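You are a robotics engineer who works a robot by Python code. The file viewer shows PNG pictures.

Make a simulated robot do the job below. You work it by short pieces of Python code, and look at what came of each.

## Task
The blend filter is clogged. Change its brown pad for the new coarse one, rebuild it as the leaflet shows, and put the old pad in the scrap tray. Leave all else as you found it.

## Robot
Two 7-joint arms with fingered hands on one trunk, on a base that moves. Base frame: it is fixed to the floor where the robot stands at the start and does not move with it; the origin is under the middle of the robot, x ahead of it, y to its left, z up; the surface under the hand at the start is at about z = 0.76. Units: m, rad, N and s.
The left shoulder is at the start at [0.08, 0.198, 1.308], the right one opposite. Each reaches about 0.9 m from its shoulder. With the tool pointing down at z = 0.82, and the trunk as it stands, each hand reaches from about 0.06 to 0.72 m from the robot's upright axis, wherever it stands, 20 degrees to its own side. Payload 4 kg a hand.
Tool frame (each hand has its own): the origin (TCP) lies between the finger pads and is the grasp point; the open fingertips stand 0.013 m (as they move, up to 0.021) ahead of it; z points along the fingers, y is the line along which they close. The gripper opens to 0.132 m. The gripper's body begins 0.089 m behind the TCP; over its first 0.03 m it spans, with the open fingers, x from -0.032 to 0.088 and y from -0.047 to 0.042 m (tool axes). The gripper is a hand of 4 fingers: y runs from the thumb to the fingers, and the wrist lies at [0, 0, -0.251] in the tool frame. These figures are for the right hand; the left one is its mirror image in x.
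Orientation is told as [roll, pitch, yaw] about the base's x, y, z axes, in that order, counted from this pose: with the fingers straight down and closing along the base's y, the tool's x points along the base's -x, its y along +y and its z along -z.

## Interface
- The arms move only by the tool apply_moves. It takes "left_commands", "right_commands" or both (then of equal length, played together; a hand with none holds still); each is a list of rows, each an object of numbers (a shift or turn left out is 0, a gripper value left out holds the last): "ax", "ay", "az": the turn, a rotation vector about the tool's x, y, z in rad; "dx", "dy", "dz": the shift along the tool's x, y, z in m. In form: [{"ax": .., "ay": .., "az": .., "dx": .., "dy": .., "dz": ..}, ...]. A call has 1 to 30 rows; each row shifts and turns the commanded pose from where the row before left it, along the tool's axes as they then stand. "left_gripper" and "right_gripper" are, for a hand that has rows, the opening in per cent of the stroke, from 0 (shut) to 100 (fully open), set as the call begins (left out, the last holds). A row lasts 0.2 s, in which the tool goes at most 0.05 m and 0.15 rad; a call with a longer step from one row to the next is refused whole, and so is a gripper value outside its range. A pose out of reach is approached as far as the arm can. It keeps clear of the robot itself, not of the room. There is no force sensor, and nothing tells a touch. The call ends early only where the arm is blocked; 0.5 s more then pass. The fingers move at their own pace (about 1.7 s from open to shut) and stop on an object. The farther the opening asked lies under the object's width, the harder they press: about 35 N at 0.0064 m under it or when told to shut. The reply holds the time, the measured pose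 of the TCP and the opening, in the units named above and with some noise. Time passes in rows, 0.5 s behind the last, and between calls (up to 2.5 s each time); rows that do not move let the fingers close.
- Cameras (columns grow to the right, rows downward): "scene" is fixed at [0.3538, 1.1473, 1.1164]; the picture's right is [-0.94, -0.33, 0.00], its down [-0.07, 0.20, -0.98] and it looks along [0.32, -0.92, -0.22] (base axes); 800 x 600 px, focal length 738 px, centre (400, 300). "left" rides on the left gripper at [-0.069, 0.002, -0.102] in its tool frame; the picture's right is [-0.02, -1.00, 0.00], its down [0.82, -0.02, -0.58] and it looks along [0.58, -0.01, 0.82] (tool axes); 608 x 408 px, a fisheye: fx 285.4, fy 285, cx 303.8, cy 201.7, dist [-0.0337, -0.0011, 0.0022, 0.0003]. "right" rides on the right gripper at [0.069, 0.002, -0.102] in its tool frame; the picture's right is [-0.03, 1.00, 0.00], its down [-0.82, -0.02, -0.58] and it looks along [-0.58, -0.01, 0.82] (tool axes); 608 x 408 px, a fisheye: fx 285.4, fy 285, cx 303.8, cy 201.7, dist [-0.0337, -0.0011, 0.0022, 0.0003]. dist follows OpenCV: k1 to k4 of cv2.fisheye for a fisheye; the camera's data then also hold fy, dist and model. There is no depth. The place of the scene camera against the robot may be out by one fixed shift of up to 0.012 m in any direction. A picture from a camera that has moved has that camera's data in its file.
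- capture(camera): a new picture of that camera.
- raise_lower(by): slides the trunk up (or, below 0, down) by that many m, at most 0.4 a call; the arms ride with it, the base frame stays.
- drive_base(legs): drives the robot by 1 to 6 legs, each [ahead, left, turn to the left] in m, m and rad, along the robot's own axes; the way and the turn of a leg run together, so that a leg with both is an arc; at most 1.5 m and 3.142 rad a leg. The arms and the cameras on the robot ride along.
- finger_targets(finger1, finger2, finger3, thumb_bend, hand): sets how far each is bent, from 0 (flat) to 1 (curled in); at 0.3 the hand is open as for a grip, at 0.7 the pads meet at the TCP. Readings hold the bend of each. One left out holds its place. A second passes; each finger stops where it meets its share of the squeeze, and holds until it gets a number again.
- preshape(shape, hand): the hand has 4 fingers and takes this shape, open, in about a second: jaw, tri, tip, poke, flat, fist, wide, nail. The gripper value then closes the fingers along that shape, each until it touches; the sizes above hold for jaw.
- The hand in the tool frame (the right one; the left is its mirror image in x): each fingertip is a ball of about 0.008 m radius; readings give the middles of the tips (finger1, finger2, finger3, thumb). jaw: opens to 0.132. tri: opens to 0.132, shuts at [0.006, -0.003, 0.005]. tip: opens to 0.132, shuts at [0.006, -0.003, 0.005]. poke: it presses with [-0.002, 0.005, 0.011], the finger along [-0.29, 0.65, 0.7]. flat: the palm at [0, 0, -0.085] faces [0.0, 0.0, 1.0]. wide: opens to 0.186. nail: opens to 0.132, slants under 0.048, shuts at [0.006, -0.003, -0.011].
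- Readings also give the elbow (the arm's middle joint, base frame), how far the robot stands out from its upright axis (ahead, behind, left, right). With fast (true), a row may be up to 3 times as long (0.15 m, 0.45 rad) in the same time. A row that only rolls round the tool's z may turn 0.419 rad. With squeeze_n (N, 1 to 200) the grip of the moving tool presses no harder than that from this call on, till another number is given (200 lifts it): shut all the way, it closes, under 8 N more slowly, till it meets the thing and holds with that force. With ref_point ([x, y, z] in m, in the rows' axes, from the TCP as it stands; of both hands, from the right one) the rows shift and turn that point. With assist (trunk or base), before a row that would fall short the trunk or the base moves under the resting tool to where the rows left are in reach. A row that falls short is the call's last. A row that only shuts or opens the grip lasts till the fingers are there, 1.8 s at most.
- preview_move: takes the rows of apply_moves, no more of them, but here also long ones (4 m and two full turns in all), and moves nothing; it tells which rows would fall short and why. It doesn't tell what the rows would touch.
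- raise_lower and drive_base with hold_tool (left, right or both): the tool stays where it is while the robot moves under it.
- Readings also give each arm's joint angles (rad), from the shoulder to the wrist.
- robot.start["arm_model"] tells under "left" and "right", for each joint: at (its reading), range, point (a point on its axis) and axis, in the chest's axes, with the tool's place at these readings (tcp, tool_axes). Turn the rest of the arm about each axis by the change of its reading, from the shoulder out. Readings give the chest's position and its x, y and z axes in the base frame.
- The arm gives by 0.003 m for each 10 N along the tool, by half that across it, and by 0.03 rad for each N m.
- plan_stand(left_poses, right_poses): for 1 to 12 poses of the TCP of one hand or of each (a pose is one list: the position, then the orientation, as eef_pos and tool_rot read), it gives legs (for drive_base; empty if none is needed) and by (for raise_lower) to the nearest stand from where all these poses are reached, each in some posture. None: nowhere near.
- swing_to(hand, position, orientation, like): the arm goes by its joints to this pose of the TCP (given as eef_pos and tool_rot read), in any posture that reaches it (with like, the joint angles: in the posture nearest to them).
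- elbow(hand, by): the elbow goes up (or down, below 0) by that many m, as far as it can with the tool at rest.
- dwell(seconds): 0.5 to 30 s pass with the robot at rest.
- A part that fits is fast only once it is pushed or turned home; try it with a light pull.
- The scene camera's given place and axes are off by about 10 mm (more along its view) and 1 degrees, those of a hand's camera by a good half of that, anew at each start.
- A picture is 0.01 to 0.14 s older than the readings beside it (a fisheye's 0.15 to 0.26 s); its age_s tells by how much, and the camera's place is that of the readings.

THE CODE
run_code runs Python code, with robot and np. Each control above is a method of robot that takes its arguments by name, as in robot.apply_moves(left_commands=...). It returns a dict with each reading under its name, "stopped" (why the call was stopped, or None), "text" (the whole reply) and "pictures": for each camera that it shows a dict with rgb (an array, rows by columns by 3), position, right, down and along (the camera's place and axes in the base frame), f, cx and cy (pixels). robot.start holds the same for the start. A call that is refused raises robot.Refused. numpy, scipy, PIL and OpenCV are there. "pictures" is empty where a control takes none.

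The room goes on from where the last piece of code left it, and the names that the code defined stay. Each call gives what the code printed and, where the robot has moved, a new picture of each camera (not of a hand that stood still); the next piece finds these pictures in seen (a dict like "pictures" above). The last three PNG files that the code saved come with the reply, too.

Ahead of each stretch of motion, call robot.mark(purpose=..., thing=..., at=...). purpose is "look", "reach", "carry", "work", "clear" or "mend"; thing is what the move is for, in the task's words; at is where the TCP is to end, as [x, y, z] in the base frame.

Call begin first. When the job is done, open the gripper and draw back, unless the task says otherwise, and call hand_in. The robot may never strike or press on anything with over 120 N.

Request:
begin()

```text
The code runs in /workdir/runs/start0.
t: 0.0
left_eef_pos: [0.3658, 0.1308, 0.9604]
left_tool_rot: [0.0, 0.0, 0.002]
left_grip_width: 0.1319
left_shape: jaw
left_bend: [0.3, 0.3, 0.3, 0.3]
left_fingertips: [[-0.018, 0.0742, 0.0049], [0.0188, 0.0744, 0.0046], [0.0185, -0.0741, 0.0052], [-0.0179, -0.0739, 0.0047]]
left_joint angles: [-0.23, -0.925, 1.649, 1.318, 1.918, 2.784, -2.564]
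left_elbow: [0.0854, 0.1978, 1.108]
right_eef_pos: [0.343, -0.1805, 0.8953]
right_tool_rot: [-0.001, -0.001, 0.001]
right_grip_width: 0.132
right_shape: jaw
right_bend: [0.3, 0.3, 0.3, 0.3]
right_fingertips: [[0.018, 0.0735, 0.0051], [-0.0183, 0.0738, 0.0046], [-0.0179, -0.074, 0.0056], [0.018, -0.073, 0.0057]]
right_joint angles: [-0.066, -0.719, 1.049, 1.733, 1.848, 2.861, 0.344]
right_elbow: [0.0569, -0.1994, 1.0343]
trunk travel left (down, up): [-0.718, 0.122]
robot x, y, heading: [0.0011, -0.0022, -0.002]
stands out: [0.46, 0.275, 0.293, 0.275]
chest position: [0.0003, -0.0011, 1.3094]
chest axes: [[1.0, 0.0, -0.0008], [0.0, 1.0, 0.0001], [0.0008, -0.0001, 1.0]]
at 0 s; pictures: scene, right, left
```

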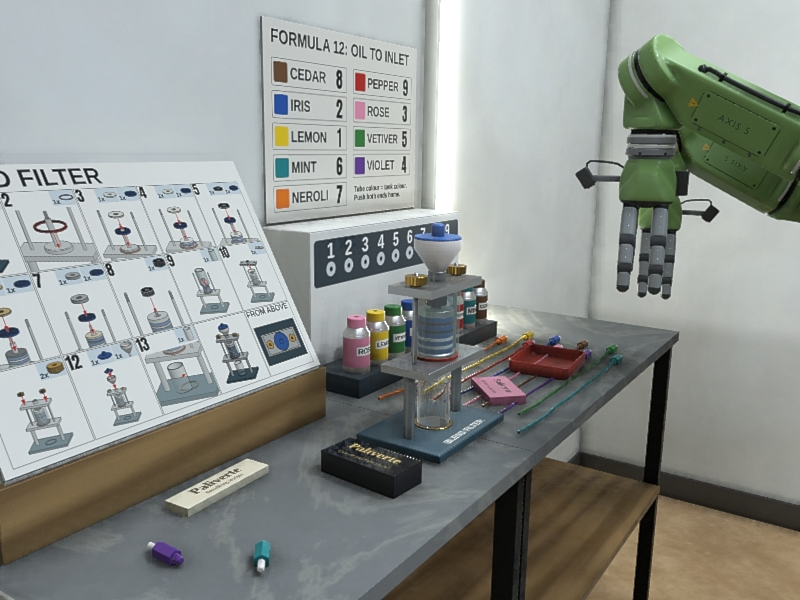

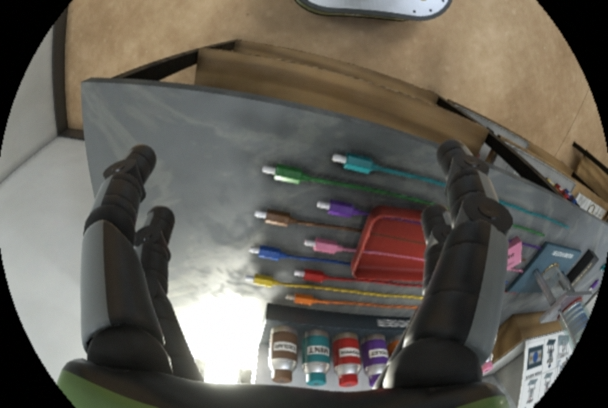

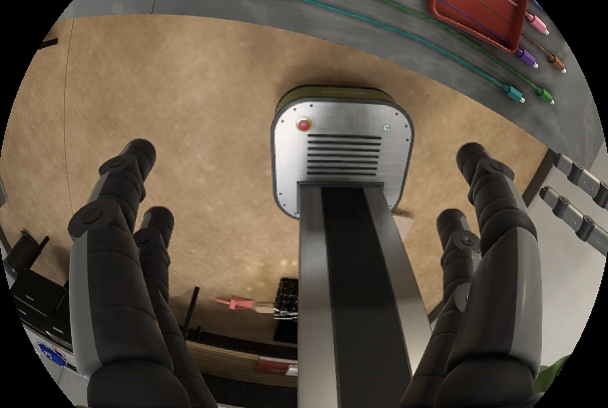

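```python
from PIL import Image
import cv2, json
print(robot.start.keys())
for k,v in robot.start['pictures'].items():
    print(k,{a:(b if a!='rgb' else b.shape) for a,b in v.items()})
print(json.dumps(robot.start['arm_model'],default=str))
def crop(img,box,s,name):
    im=Image.fromarray(img).crop(box); im=im.resize((int(im.width*s),int(im.height*s)),Image.LANCZOS); im.save(name)
S=robot.start['pictures']['scene']['rgb']
crop(S,(0,150,330,490),4,'a.png')
crop(S,(340,200,520,480),5,'b.png')
crop(S,(440,290,660,450),6,'c.png')
```

```text
dict_keys(['stopped', 'text', 't', 'left_eef_pos', 'left_tool_rot', 'left_grip_width', 'left_shape', 'left_bend', 'left_fingertips', 'left_joint angles', 'left_elbow', 'right_eef_pos', 'right_tool_rot', 'right_grip_width', 'right_shape', 'right_bend', 'right_fingertips', 'right_joint angles', 'right_elbow', 'trunk travel left (down, up)', 'robot x, y, heading', 'stands out', 'chest position', 'chest axes', 'pictures', 'arm_model'])
scene {'position': array([0.3538, 1.1473, 1.1164]), 'right': array([-0.9431, -0.3324,  0.    ]), 'down': array([-0.0716,  0.2031, -0.9765]), 'along': array([ 0.3246, -0.921 , -0.2153]), 'f': 737.8, 'cx': 400.0, 'cy': 300.0, 'age_s': 0.063, 'rgb': (600, 800, 3)}
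right {'position': array([ 0.2742, -0.1784,  0.9966]), 'right': array([2.490e-02, 9.997e-01, 9.000e-04]), 'down': array([ 0.8157, -0.0208,  0.5781]), 'along': array([ 0.5779, -0.0136, -0.816 ]), 'f': 285.4, 'cx': 303.8, 'cy': 201.7, 'fy': 285.0, 'dist': array([-0.0337, -0.0011,  0.0022,  0.0003]), 'model': 'fisheye', 'age_s': 0.206, 'rgb': (408, 608, 3)}
left {'position': array([0.434 , 0.1331, 1.0625]), 'right': array([ 2.390e-02, -9.997e-01,  9.000e-04]), 'down': array([-0.8161, -0.019 ,  0.5776]), 'along': array([-0.5774, -0.0145, -0.8163]), 'f': 285.4, 'cx': 303.8, 'cy': 201.7, 'fy': 285.0, 'dist': array([-0.0337, -0.0011,  0.0022,  0.0003]), 'model': 'fisheye', 'age_s': 0.182, 'rgb': (408, 608, 3)}
{"left": {"at": [-0.23126, -0.92485, 1.64846, 1.31685, 1.91742, 2.78363, -2.56406], "range": [[-1.8675, 1.8675], [-1.15192, 2.16421], [-0.45379, 1.65806], [0.03491, 2.56563], [-2.86234, 2.86234], [-2.86234, 2.86234], [-3.00197, 3.00197]], "point": [[0.0788, 0.1976, 0.1002], [0.0789, 0.1976, 0.0002], [-0.0515, 0.2284, -0.101], [0.0831, 0.1967, -0.2029], [0.1837, 0.173, -0.1907], [0.3637, 0.1306, -0.0967], [0.3638, 0.1306, -0.1667]], "axis": [[-0.0008, 0.0001, 1.0], [-0.2291, -0.9734, -0.0001], [-0.2291, -0.9734, -0.0001], [-0.2291, -0.9734, -0.0001], [-0.8676, 0.2043, -0.4534], [-0.7259, 0.4731, 0.4992], [-0.0014, -0.0001, 1.0]], "slides": [false, false, false, false, false, false, false], "tcp": [0.364, 0.1306, -0.348], "tool_axes": [[-1.0, 0.0005, -0.0014], [0.0005, 1.0, 0.0001], [0.0014, 0.0001, -1.0]]}, "right": {"at": [-0.06667, -0.71908, 1.04824, 1.73224, 1.84778, 2.8599, 0.34366], "range": [[-1.8675, 1.8675], [-1.15192, 2.16421], [-0.45379, 1.65806], [0.03491, 2.56563], [-2.86234, 2.86234], [-2.86234, 2.86234], [-3.00197, 3.00197]], "point": [[0.0788, -0.1974, 0.1003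], [0.0789, -0.1974, 0.0002], [-0.0314, -0.2048, -0.1262], [0.057, -0.1989, -0.2734], [0.1598, -0.1921, -0.2591], [0.3423, -0.1799, -0.1612], [0.3425, -0.1798, -0.2312]], "axis": [[0.0008, -0.0001, -1.0], [0.0666, -0.9978, 0.0001], [0.0666, -0.9978, 0.0001], [0.0666, -0.9978, 0.0001], [0.8797, 0.0588, 0.4719], [0.8164, 0.2917, -0.4984], [0.002, 0.0007, -1.0]], "slides": [false, false, false, false, false, false, false], "tcp": [0.3428, -0.1797, -0.4126], "tool_axes": [[-1.0, 0.0004, -0.0019], [0.0004, 1.0, 0.0007], [0.002, 0.0007, -1.0]]}}
at 0 s; pictures: a.png, b.png, c.png
```

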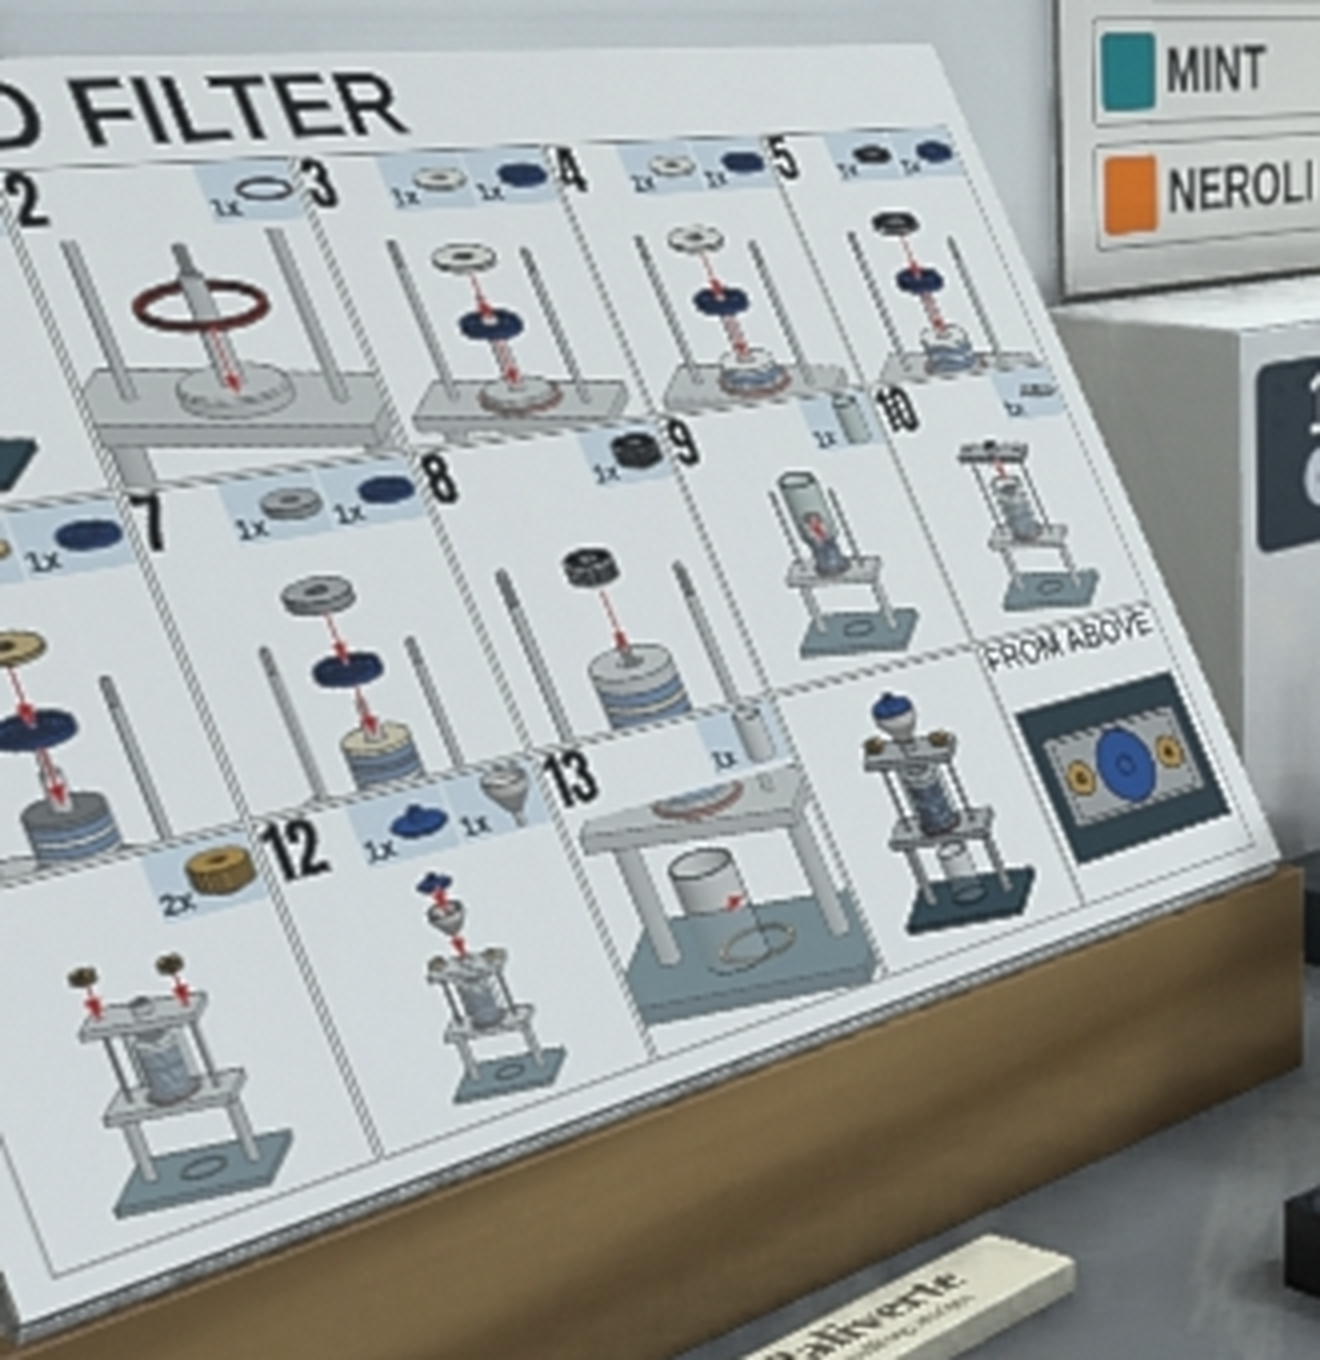

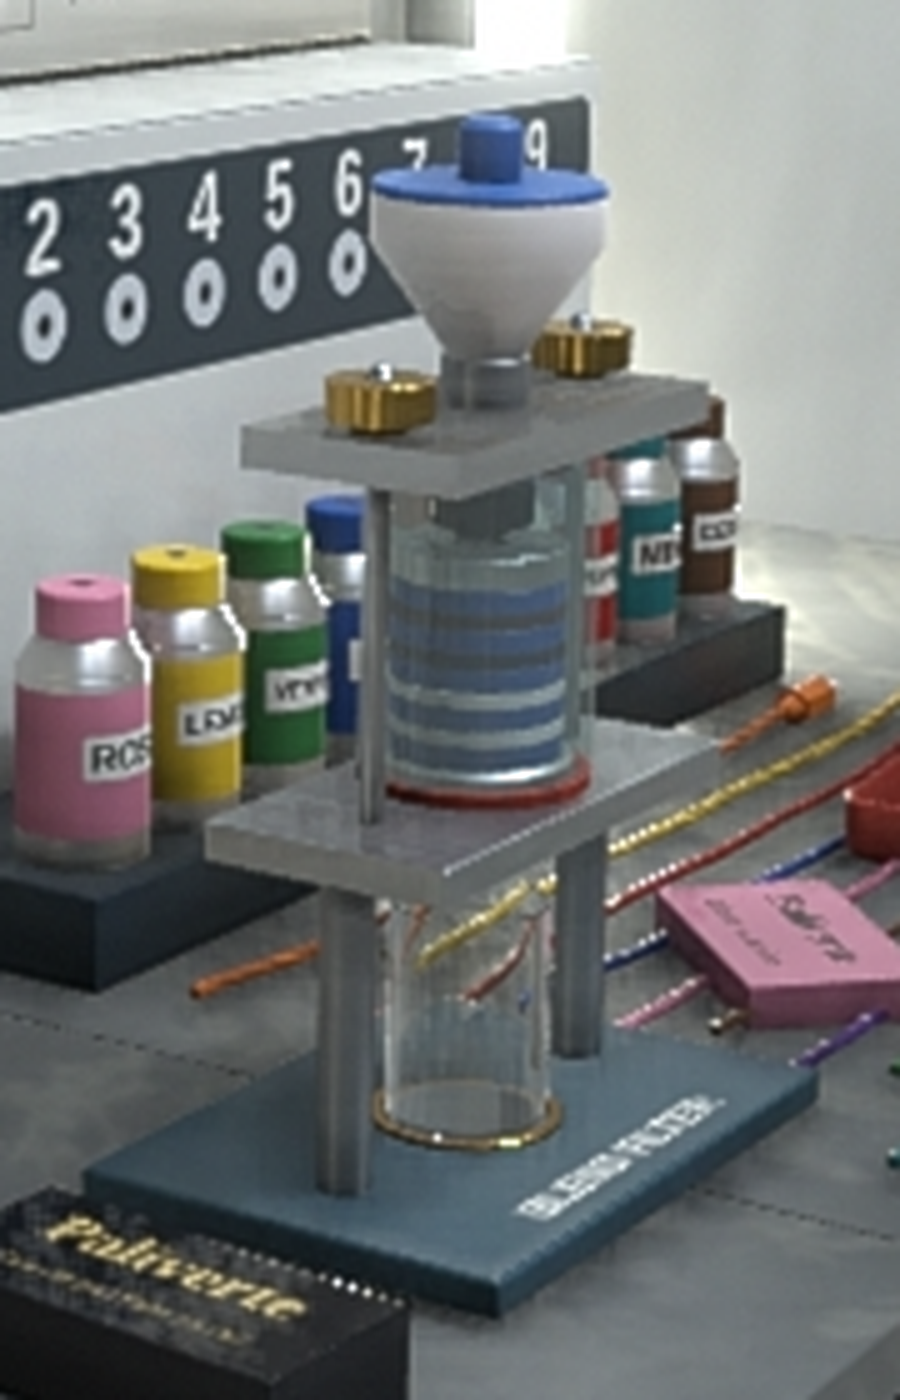

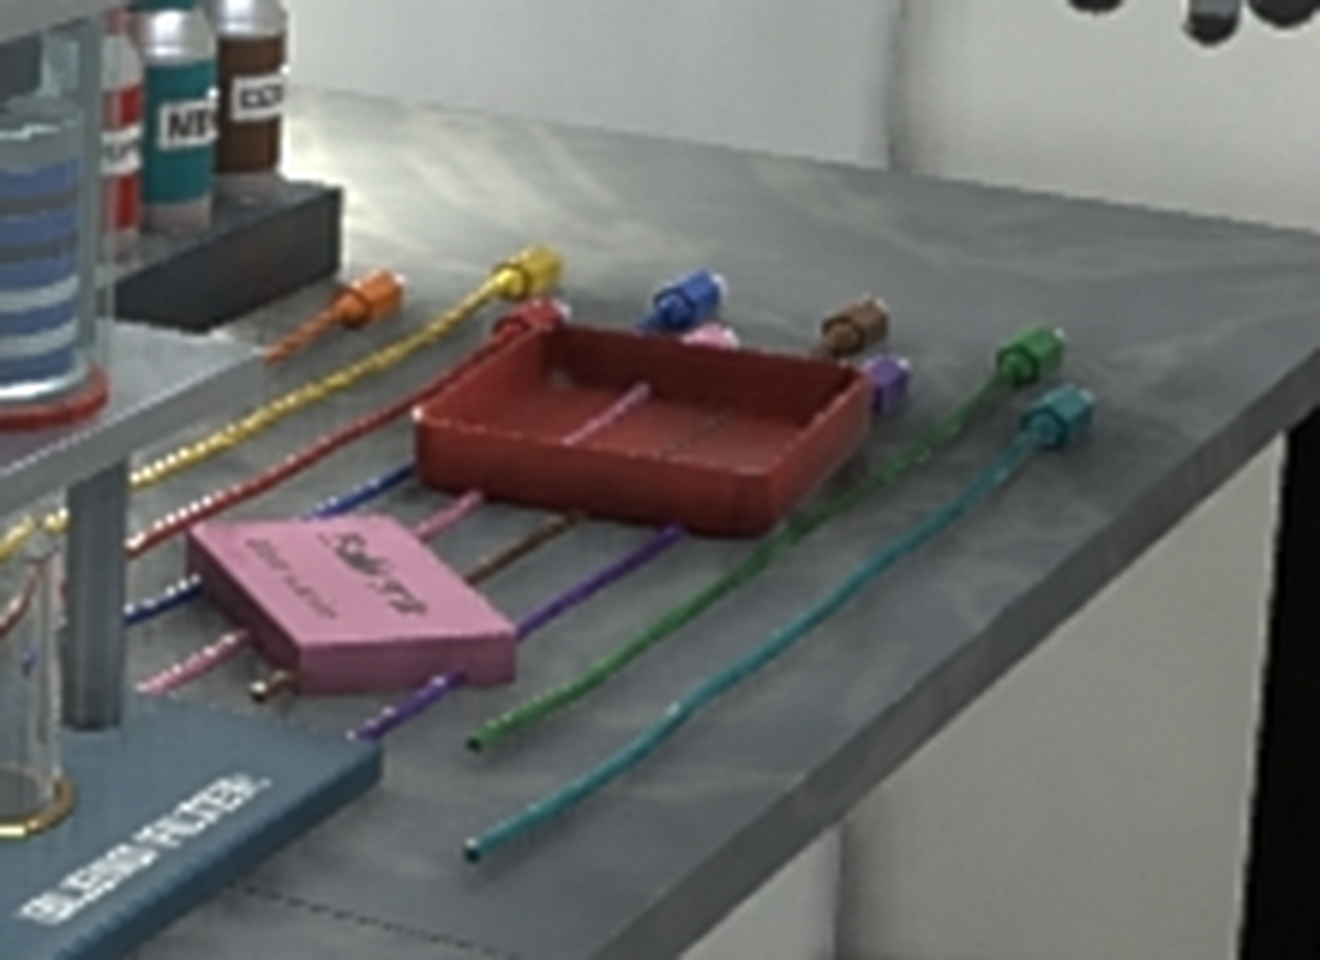

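```python
import time
from scipy.spatial.transform import Rotation as Rot
def ray(p,u,v):
    if p.get('model')=='fisheye':
        K=np.array([[p['f'],0,p['cx']],[0,p['fy'],p['cy']],[0,0,1.]])
        x=(u-p['cx'])/p['f']; y=(v-p['cy'])/p['fy']; td=np.hypot(x,y); th=td
        k=p['dist']
        for i in range(20):
            th=td/(1+k[0]*th**2+k[1]*th**4+k[2]*th**6+k[3]*th**8)
        d=np.array([x/td*np.sin(th),y/td*np.sin(th),np.cos(th)]) if td>1e-9 else np.array([0,0,1.])
    else:
        d=np.array([(u-p['cx'])/p['f'],(v-p['cy'])/p['f'],1.]); d/=np.linalg.norm(d)
    return d[0]*np.array(p['right'])+d[1]*np.array(p['down'])+d[2]*np.array(p['along'])
def onz(p,u,v,z):
    d=ray(p,u,v); o=np.array(p['position']); return o+d*(z-o[2])/d[2]
def proj(p,X):
    X=np.atleast_2d(X)-np.array(p['position'])
    c=np.stack([X@np.array(p['right']),X@np.array(p['down']),X@np.array(p['along'])],1)
    if p.get('model')=='fisheye':
        r=np.hypot(c[:,0],c[:,1])+1e-12; th=np.arctan2(r,c[:,2]); k=p['dist']
        td=th*(1+k[0]*th**2+k[1]*th**4+k[2]*th**6+k[3]*th**8)
        return np.stack([p['cx']+p['f']*td*c[:,0]/r,p['cy']+p['fy']*td*c[:,1]/r],1)
    return np.stack([p['cx']+p['f']*c[:,0]/c[:,2],p['cy']+p['f']*c[:,1]/c[:,2]],1)
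def avg(cam,n=6):
    ps=[robot.capture(camera=cam) for i in range(n)]
    ps=[q['pictures'][cam] for q in ps]
    p=dict(ps[-1]); p['rgb']=np.mean([q['rgb'].astype(float) for q in ps],0).round().astype(np.uint8)
    for k in ['position','right','down','along']: p[k]=np.mean([q[k] for q in ps],0)
    return p
t0=time.time()
S0=avg('scene',8); R0=avg('right',6); L0=avg('left',6)
print(time.time()-t0)
for n,(u,v) in dict(base_corner=(440,463),base_l=(357,441),base_r=(503,422),tray_fl=(509,372),tray_fr=(567,379),edge1=(679,331),edge2=(385,597),box1=(393,498),box2=(321,470),box3=(421,483),cream=(188,516),cream2=(268,474),purple=(165,555),teal=(261,555),leaf1=(325,416),leaf2=(3,563)).items():
    print(n,onz(S0,u,v,0.76).round(3))
crop(R0['rgb'],(400,100,608,408),5,'a.png')
crop(L0['rgb'],(0,0,608,408),2.4,'b.png')
crop(S0['rgb'],(0,0,800,600),2,'c.png')
```

```text
16.767685174942017
base_corner [0.567 0.408 0.76 ]
base_l [0.678 0.382 0.76 ]
base_r [0.525 0.264 0.76 ]
tray_fl [0.558 0.057 0.76 ]
tray_fr [0.469 0.061 0.76 ]
edge1 [ 0.305 -0.296  0.76 ]
edge2 [0.538 0.66  0.76 ]
box1 [0.588 0.503 0.76 ]
box2 [0.685 0.468 0.76 ]
box3 [0.572 0.462 0.76 ]
cream [0.762 0.603 0.76 ]
cream2 [0.735 0.497 0.76 ]
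purple [0.741 0.667 0.76 ]
teal [0.662 0.639 0.76 ]
leaf1 [0.749 0.321 0.76 ]
leaf2 [0.864 0.724 0.76 ]
at 0 s; pictures: a.png, b.png, c.png
```

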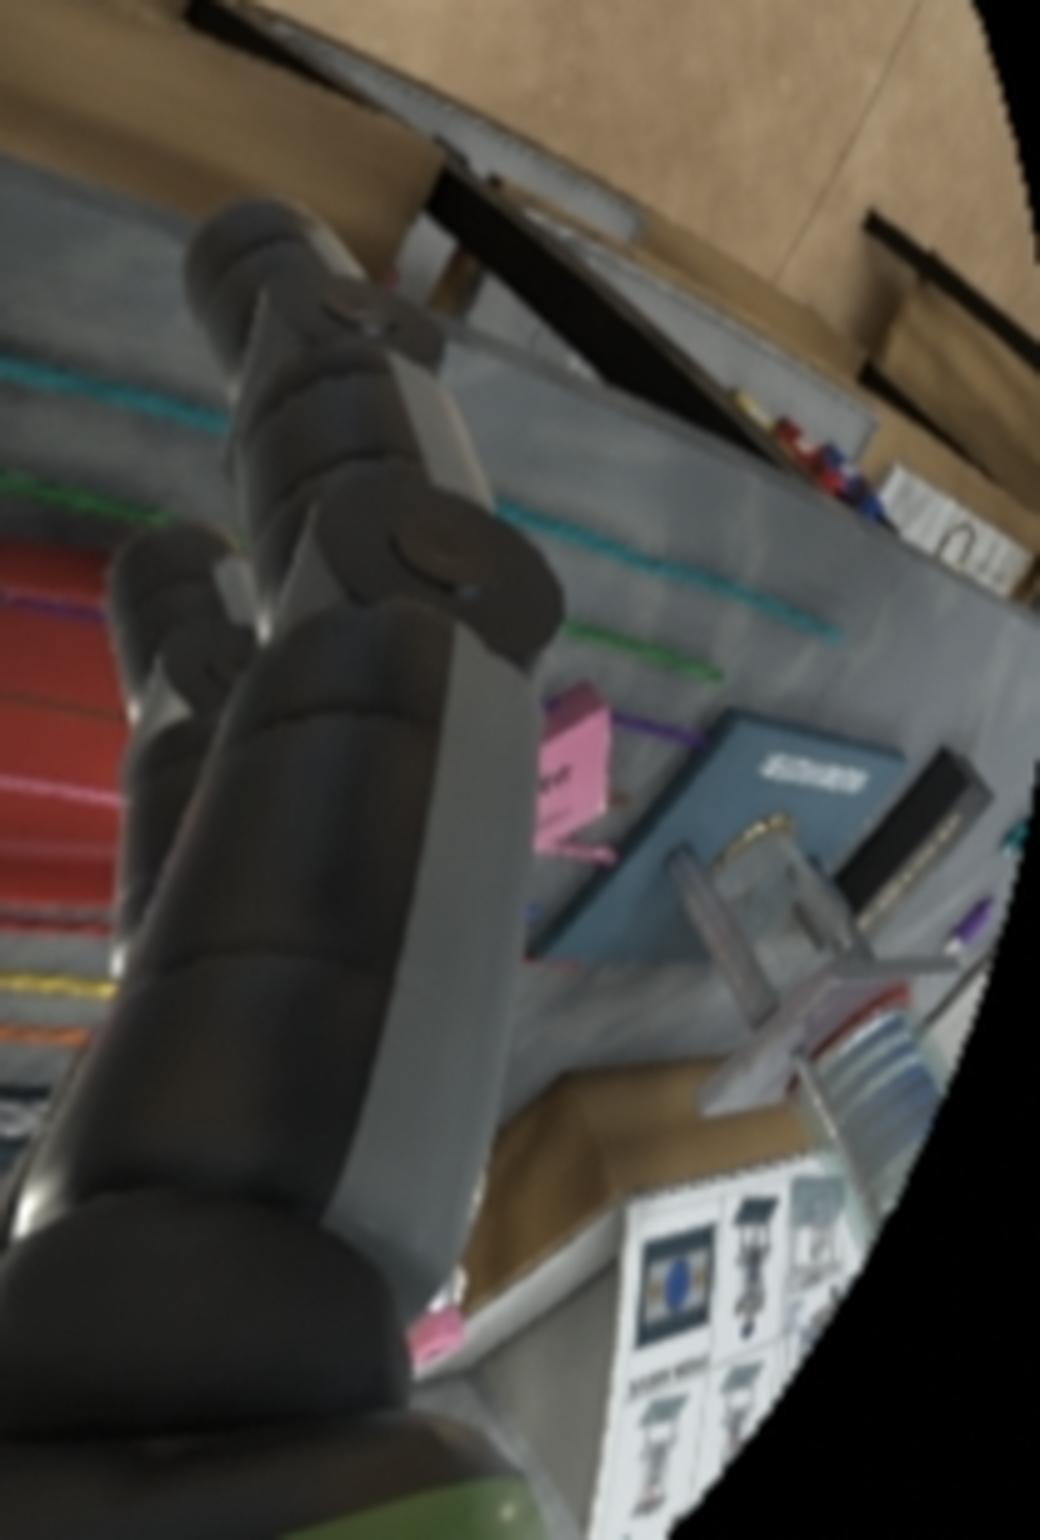

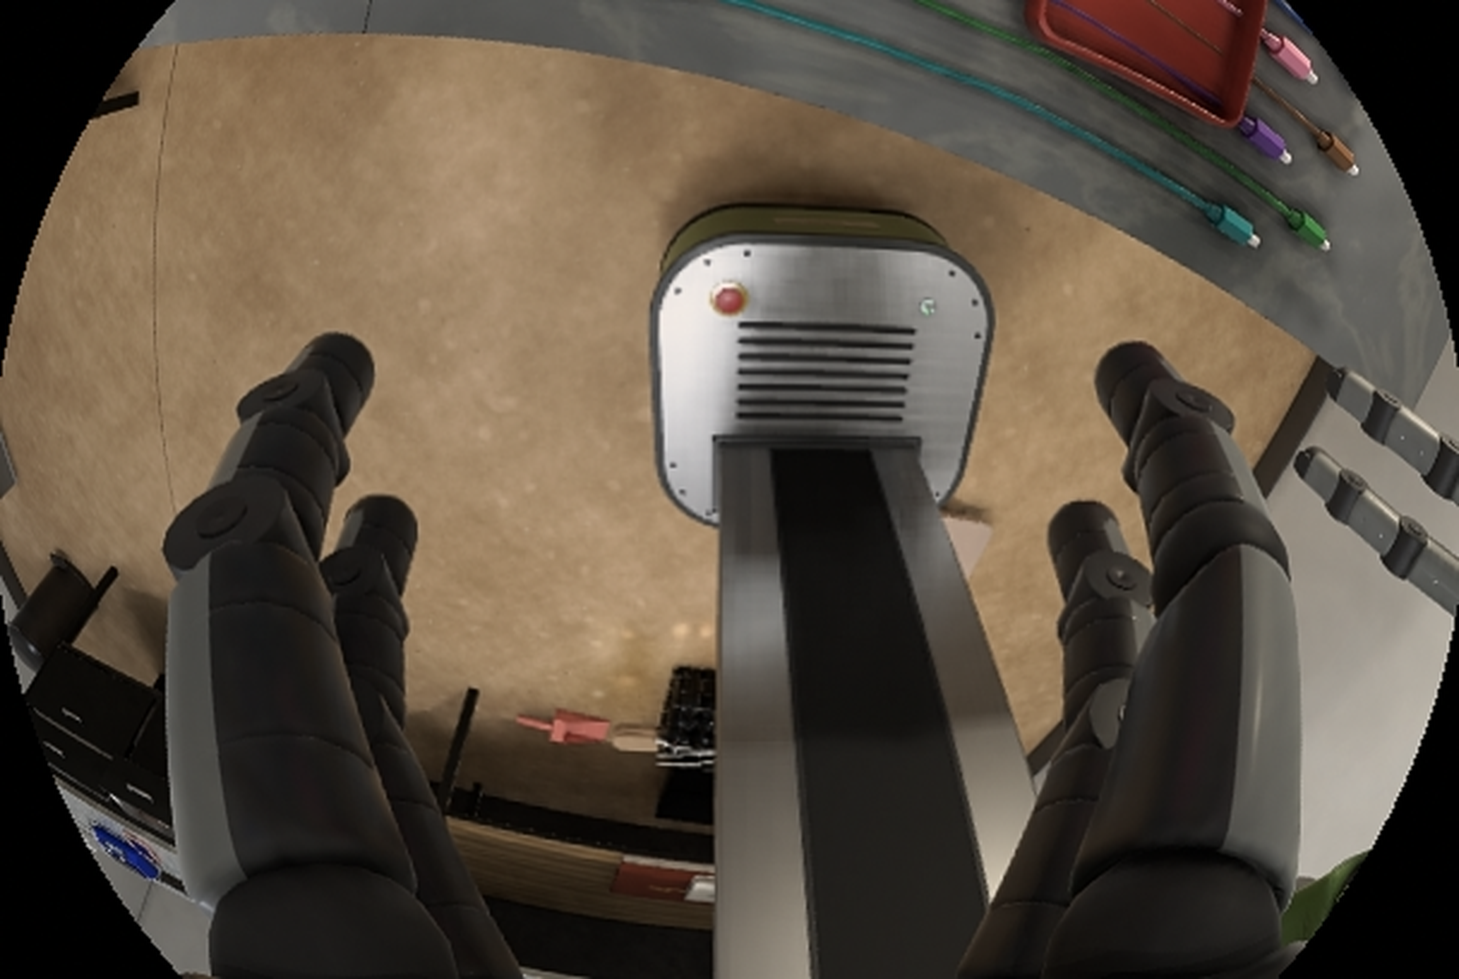

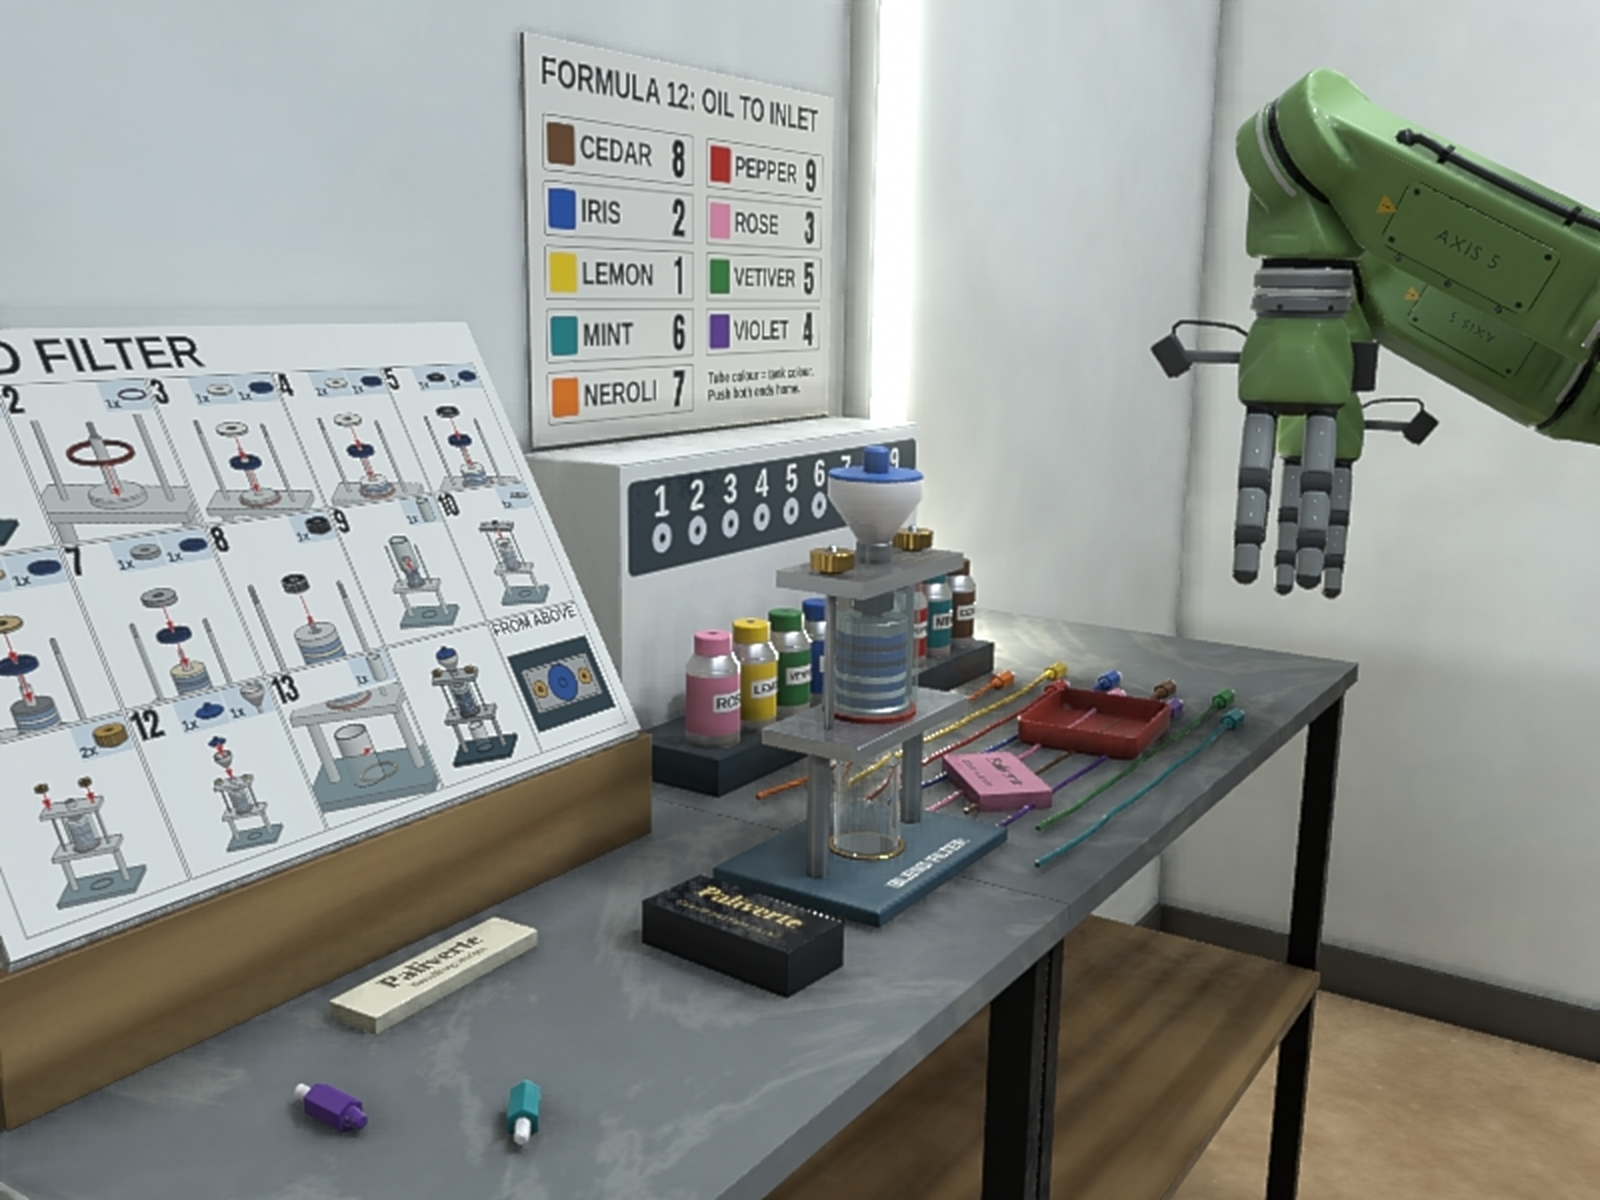

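```python
from scipy.optimize import least_squares
AM=robot.start['arm_model']
def fk(side,q):
    m=AM[side]; R=np.eye(3); t=np.zeros(3)
    for i in range(7):
        a=np.array(m['axis'][i]); a=a/np.linalg.norm(a); p=np.array(m['point'][i])
        Ri=Rot.from_rotvec(a*(q[i]-m['at'][i])).as_matrix()
        t=t+R@(p-Ri@p); R=R@Ri
    return R@np.array(m['tcp'])+t, R@np.array(m['tool_axes']).T
R00=np.diag([-1.,1,-1])
def rpy2R(r): return Rot.from_euler('xyz',r).as_matrix()@R00
def R2rpy(R): return Rot.from_matrix(R@R00.T).as_euler('xyz')
def ik(side,p,R,q0):
    m=AM[side]; lo,hi=np.array(m['range']).T
    q0=np.clip(q0,lo+1e-3,hi-1e-3)
    def f(q):
        a,b=fk(side,q); return np.r_[(a-p)*10,Rot.from_matrix(b@R.T).as_rotvec(),1e-3*(q-q0)]
    s=least_squares(f,q0,bounds=(lo,hi)); return s.x,np.linalg.norm(s.fun[:6])
def onplane(p,u,v,P0,n):
    d=ray(p,u,v); o=np.array(p['position']); return o+d*((np.array(P0)-o)@n)/(d@n)
def tri(obs):
    A=np.zeros((3,3)); b=np.zeros(3)
    for p,u,v in obs:
        d=ray(p,u,v); M=np.eye(3)-np.outer(d,d); A+=M; b+=M@np.array(p['position'])
    X=np.linalg.solve(A,b)
    return X,[np.round(proj(p,X)[0]-[u,v],1) for p,u,v in obs]
print('base near-right top',tri([(S0,503.5,414.5),(R0,545.5,242)]))
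print('base near-left top',tri([(S0,439.5,456),(R0,581,250.5)]))
print('teal plug',tri([(S0,616,358.5),(R0,360,163),(L0,513.5,93.5)]))
print('green plug',tri([(S0,612,349),(R0,291,174),(L0,544.5,95)]))
C=onz(S0,433.7,422.5,0.772); print(C)
n=np.array([0.3246,-0.921,0]);
for nm,(u,v) in dict(knob=(438,224),lid=(438,237),rim=(438,247),neck=(437,272),plate=(437,280),ring=(437,354),stacktop=(436,310)).items(): print(nm,onplane(S0,u,v,C,n).round(3))
for px in [(40,20),(100,14),(200,17),(300,31),(400,66),(500,121),(560,160)]: print(onz(L0,*px,0.76).round(3))
for px in [(84,79),(200,87),(300,104),(400,128),(520,176),(600,220)]: print(onz(R0,*px,0.76).round(3))
for dz in [0,0.1]:
  for P in [(0.5,0.1,0.95),(0.5,0.1,1.05),(0.5,0.1,1.15),(0.5,-0.23,0.80),(0.55,0.55,0.77),(0.45,0.35,0.77),(0.65,0.6,0.77)]:
    out=[]
    for s in ['left','right']:
        q,e=ik(s,np.array(P)-[0,0,1.309+dz],rpy2R([0,0,np.pi/2]),np.array(AM[s]['at'])*[1,1,1,1,1,1,0]); out.append((round(e,3),q.round(2).tolist()))
    print(dz,P,out)
```

```text
base near-right top (array([0.53472978, 0.22359649, 0.7563334 ]), [array([-1.5, -1.6]), array([ 0.1, -1.7])])
base near-left top (array([0.57535319, 0.38885456, 0.76160921]), [array([-1.9, -2.2]), array([ 0.1, -1.6])])
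teal plug (array([ 0.40311518, -0.1321447 ,  0.75221125]), [array([ 3.6, -5. ]), array([-5.7,  0.7]), array([-7.1, -5.9])])
green plug (array([ 0.41548567, -0.19973618,  0.74966221]), [array([ 2.6, -4.9]), array([-5.3,  0.6]), array([-6.6, -5.4])])
[0.59983656 0.32382088 0.772     ]
knob [0.597 0.323 1.018]
lid [0.597 0.323 1.003]
rim [0.597 0.323 0.991]
neck [0.598 0.323 0.961]
plate [0.598 0.323 0.951]
ring [0.597 0.323 0.86 ]
stacktop [0.599 0.323 0.915]
[0.524 0.505 0.76 ]
[0.49  0.378 0.76 ]
[0.454 0.242 0.76 ]
[0.431 0.137 0.76 ]
[0.401 0.029 0.76 ]
[ 0.357 -0.128  0.76 ]
[ 0.316 -0.301  0.76 ]
[ 0.283 -0.403  0.76 ]
[ 0.318 -0.269  0.76 ]
[ 0.34  -0.183  0.76 ]
[ 0.362 -0.093  0.76 ]
[0.41  0.081 0.76 ]
[0.502 0.407 0.76 ]
0 (0.5, 0.1, 0.95) [(np.float64(0.0), [-0.23, -0.21, 1.43, 0.73, 2.12, 2.55, -0.79]), (np.float64(0.0), [-0.62, 0.35, 0.74, 0.91, 2.02, 2.67, -0.51])]
0 (0.5, 0.1, 1.05) [(np.float64(0.092), [-0.23, -0.18, 1.66, 0.65, 1.84, 2.86, -1.07]), (np.float64(0.0), [-0.62, 0.37, 1.2, 0.49, 1.85, 2.86, -0.68])]
0 (0.5, 0.1, 1.15) [(np.float64(0.444), [-0.23, -0.29, 1.66, 1.1, 1.85, 2.86, -1.07]), (np.float64(0.031), [-0.61, 0.59, 1.46, 0.03, 1.85, 2.86, -0.68])]
0 (0.5, -0.23, 0.8) [(np.float64(0.025), [-0.79, 1.16, -0.21, 0.33, 2.71, 1.49, 0.36]), (np.float64(0.0), [0.08, -0.06, 0.68, 1.15, 2.36, 2.21, -0.86])]
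0 (0.55, 0.55, 0.77) [(np.float64(0.033), [0.64, 1.11, -0.21, 0.33, 2.74, 1.42, -1.05]), (np.float64(1.656), [-1.03, 1.08, -0.21, 0.33, 2.86, 0.41, 1.06])]
0 (0.45, 0.35, 0.77) [(np.float64(0.0), [0.39, -0.28, 1.04, 0.83, 2.51, 1.94, -1.02]), (np.float64(0.32), [-0.98, 1.1, -0.21, 0.33, 2.84, 1.1, 0.68])]
0 (0.65, 0.6, 0.77) [(np.float64(0.489), [0.61, 1.09, -0.21, 0.34, 2.86, 0.94, -0.84]), (np.float64(2.429), [-0.97, 1.11, -0.21, 0.33, 2.86, 0.33, 1.05])]
0.1 (0.5, 0.1, 0.95) [(np.float64(0.0), [-0.23, -0.18, 1.12, 0.84, 2.35, 2.22, -0.56]), (np.float64(0.0), [-0.62, 0.37, 0.48, 0.95, 2.33, 2.25, -0.19])]
0.1 (0.5, 0.1, 1.05) [(np.float64(0.0), [-0.23, -0.21, 1.43, 0.73, 2.12, 2.55, -0.79]), (np.float64(0.0), [-0.62, 0.35, 0.74, 0.91, 2.02, 2.67, -0.51])]
0.1 (0.5, 0.1, 1.15) [(np.float64(0.092), [-0.23, -0.18, 1.66, 0.65, 1.84, 2.86, -1.07]), (np.float64(0.0), [-0.62, 0.37, 1.2, 0.49, 1.85, 2.86, -0.68])]
0.1 (0.5, -0.23, 0.8) [(np.float64(0.234), [-0.79, 0.99, -0.21, 0.33, 2.86, 1.05, 0.51]), (np.float64(0.0), [0.08, 0.06, 0.44, 1.0, 2.58, 1.8, -0.64])]
0.1 (0.55, 0.55, 0.77) [(np.float64(0.273), [0.64, 0.93, -0.21, 0.34, 2.86, 0.96, -0.88]), (np.float64(2.116), [-1.03, 0.98, -0.21, 0.33, 2.86, 0.33, 1.11])]
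0.1 (0.45, 0.35, 0.77) [(np.float64(0.0), [0.39, -0.09, 0.73, 0.7, 2.67, 1.59, -0.86]), (np.float64(0.622), [-1.0, 0.92, -0.21, 0.34, 2.86, 0.68, 0.89])]
0.1 (0.65, 0.6, 0.77) [(np.float64(0.832), [0.59, 0.92, -0.21, 0.33, 2.86, 0.57, -0.64]), (np.float64(2.885), [-0.97, 1.02, -0.21, 0.32, 2.86, 0.28, 1.08])]
at 0 s; pictures: none, as the robot has not moved
```

```python
LOG=[]; PICS={}
PICS['S0']=S0; PICS['R0']=R0; PICS['L0']=L0
def show(r):
    for k in ['t','stopped','left_eef_pos','left_tool_rot','left_grip_width','left_joint angles','right_eef_pos','right_tool_rot','right_grip_width','right_joint angles','robot x, y, heading','chest position']:
        print(k,r.get(k))
robot.mark(purpose='reach',thing='blend filter',at=[0.39,0.09,0.895])
r=robot.drive_base(legs=[[0.058,0.36,-0.237]]); LOG.append(r)
print(r['text'])
```

```text
t: 2.6
left_eef_pos: [0.4863, 0.381, 0.9593]
left_tool_rot: [0.003, 0.0, -0.24]
left_grip_width: 0.1319
left_shape: jaw
left_bend: [0.3, 0.3, 0.3, 0.3]
left_fingertips: [[-0.018, 0.0742, 0.0049], [0.0188, 0.0744, 0.0046], [0.0185, -0.0741, 0.0052], [-0.0179, -0.0739, 0.0047]]
left_joint angles: [-0.23, -0.925, 1.649, 1.316, 1.918, 2.784, -2.564]
left_elbow: [0.2275, 0.5139, 1.1061]
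right_eef_pos: [0.3921, 0.0847, 0.894]
right_tool_rot: [0.003, 0.001, -0.24]
right_grip_width: 0.132
right_shape: jaw
right_bend: [0.3, 0.3, 0.3, 0.3]
right_fingertips: [[0.018, 0.0735, 0.0051], [-0.0183, 0.0738, 0.0046], [-0.0179, -0.074, 0.0056], [0.018, -0.073, 0.0057]]
right_joint angles: [-0.066, -0.719, 1.049, 1.73, 1.848, 2.861, 0.342]
right_elbow: [0.1109, 0.136, 1.0344]
trunk travel left (down, up): [-0.718, 0.122]
robot x, y, heading: [0.0965, 0.3456, -0.237]
stands out: [0.46, 0.275, 0.291, 0.275]
chest position: [0.1009, 0.3399, 1.3081]
chest axes: [[0.9715, -0.2372, -0.0003], [0.2372, 0.9714, 0.0022], [-0.0002, -0.0022, 1.0]]
at 3 s; pictures: scene, right, left
```

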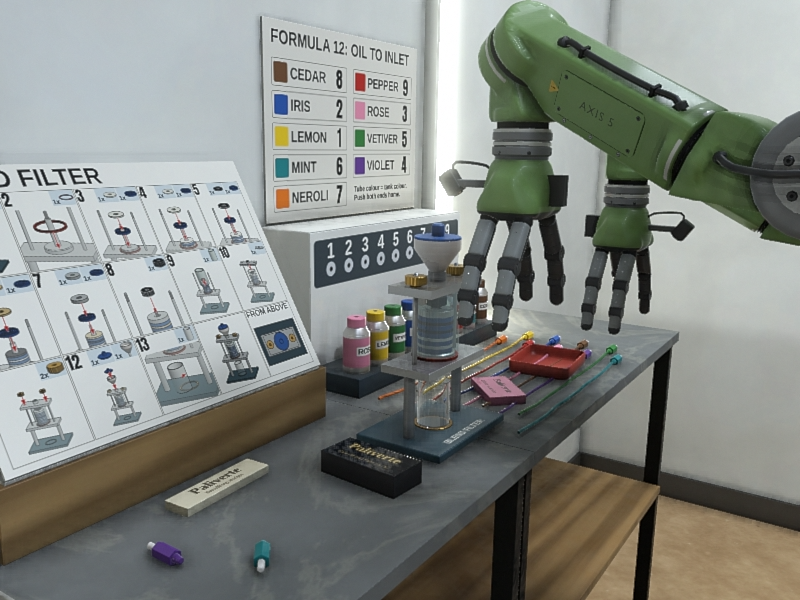

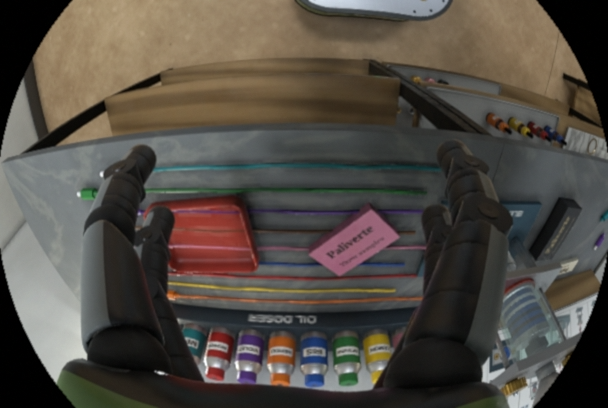

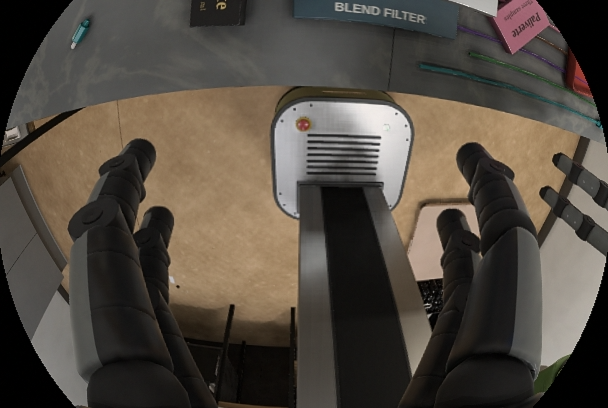

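```python
S1=avg('scene',6); R1=avg('right',6); L1=avg('left',6)
PICS.update(S1=S1,R1=R1,L1=L1)
crop(R1['rgb'],(380,40,608,200),7,'a.png')
crop(R1['rgb'],(470,180,608,408),6,'b.png')
crop(L1['rgb'],(0,0,608,200),2.6,'c.png')
for px in [(494,120),(520,125),(550,135),(585,143),(440,80),(430,125)]: print(ray(R1,*px).round(3),onz(R1,*px,0.76).round(3),onz(R1,*px,0.3).round(3))
```

```text
[ 0.366  0.543 -0.756] [0.44  0.271 0.76 ] [0.663 0.602 0.3  ]
[ 0.368  0.617 -0.696] [0.451 0.311 0.76 ] [0.694 0.719 0.3  ]
[ 0.376  0.694 -0.614] [0.471 0.369 0.76 ] [0.753 0.889 0.3  ]
[ 0.364  0.778 -0.512] [0.494 0.461 0.76 ] [0.821 1.16  0.3  ]
[ 0.246  0.402 -0.882] [0.392 0.209 0.76 ] [0.52  0.418 0.3  ]
[ 0.392  0.337 -0.856] [0.434 0.194 0.76 ] [0.644 0.375 0.3  ]
at 3 s; pictures: a.png, b.png, c.png
```

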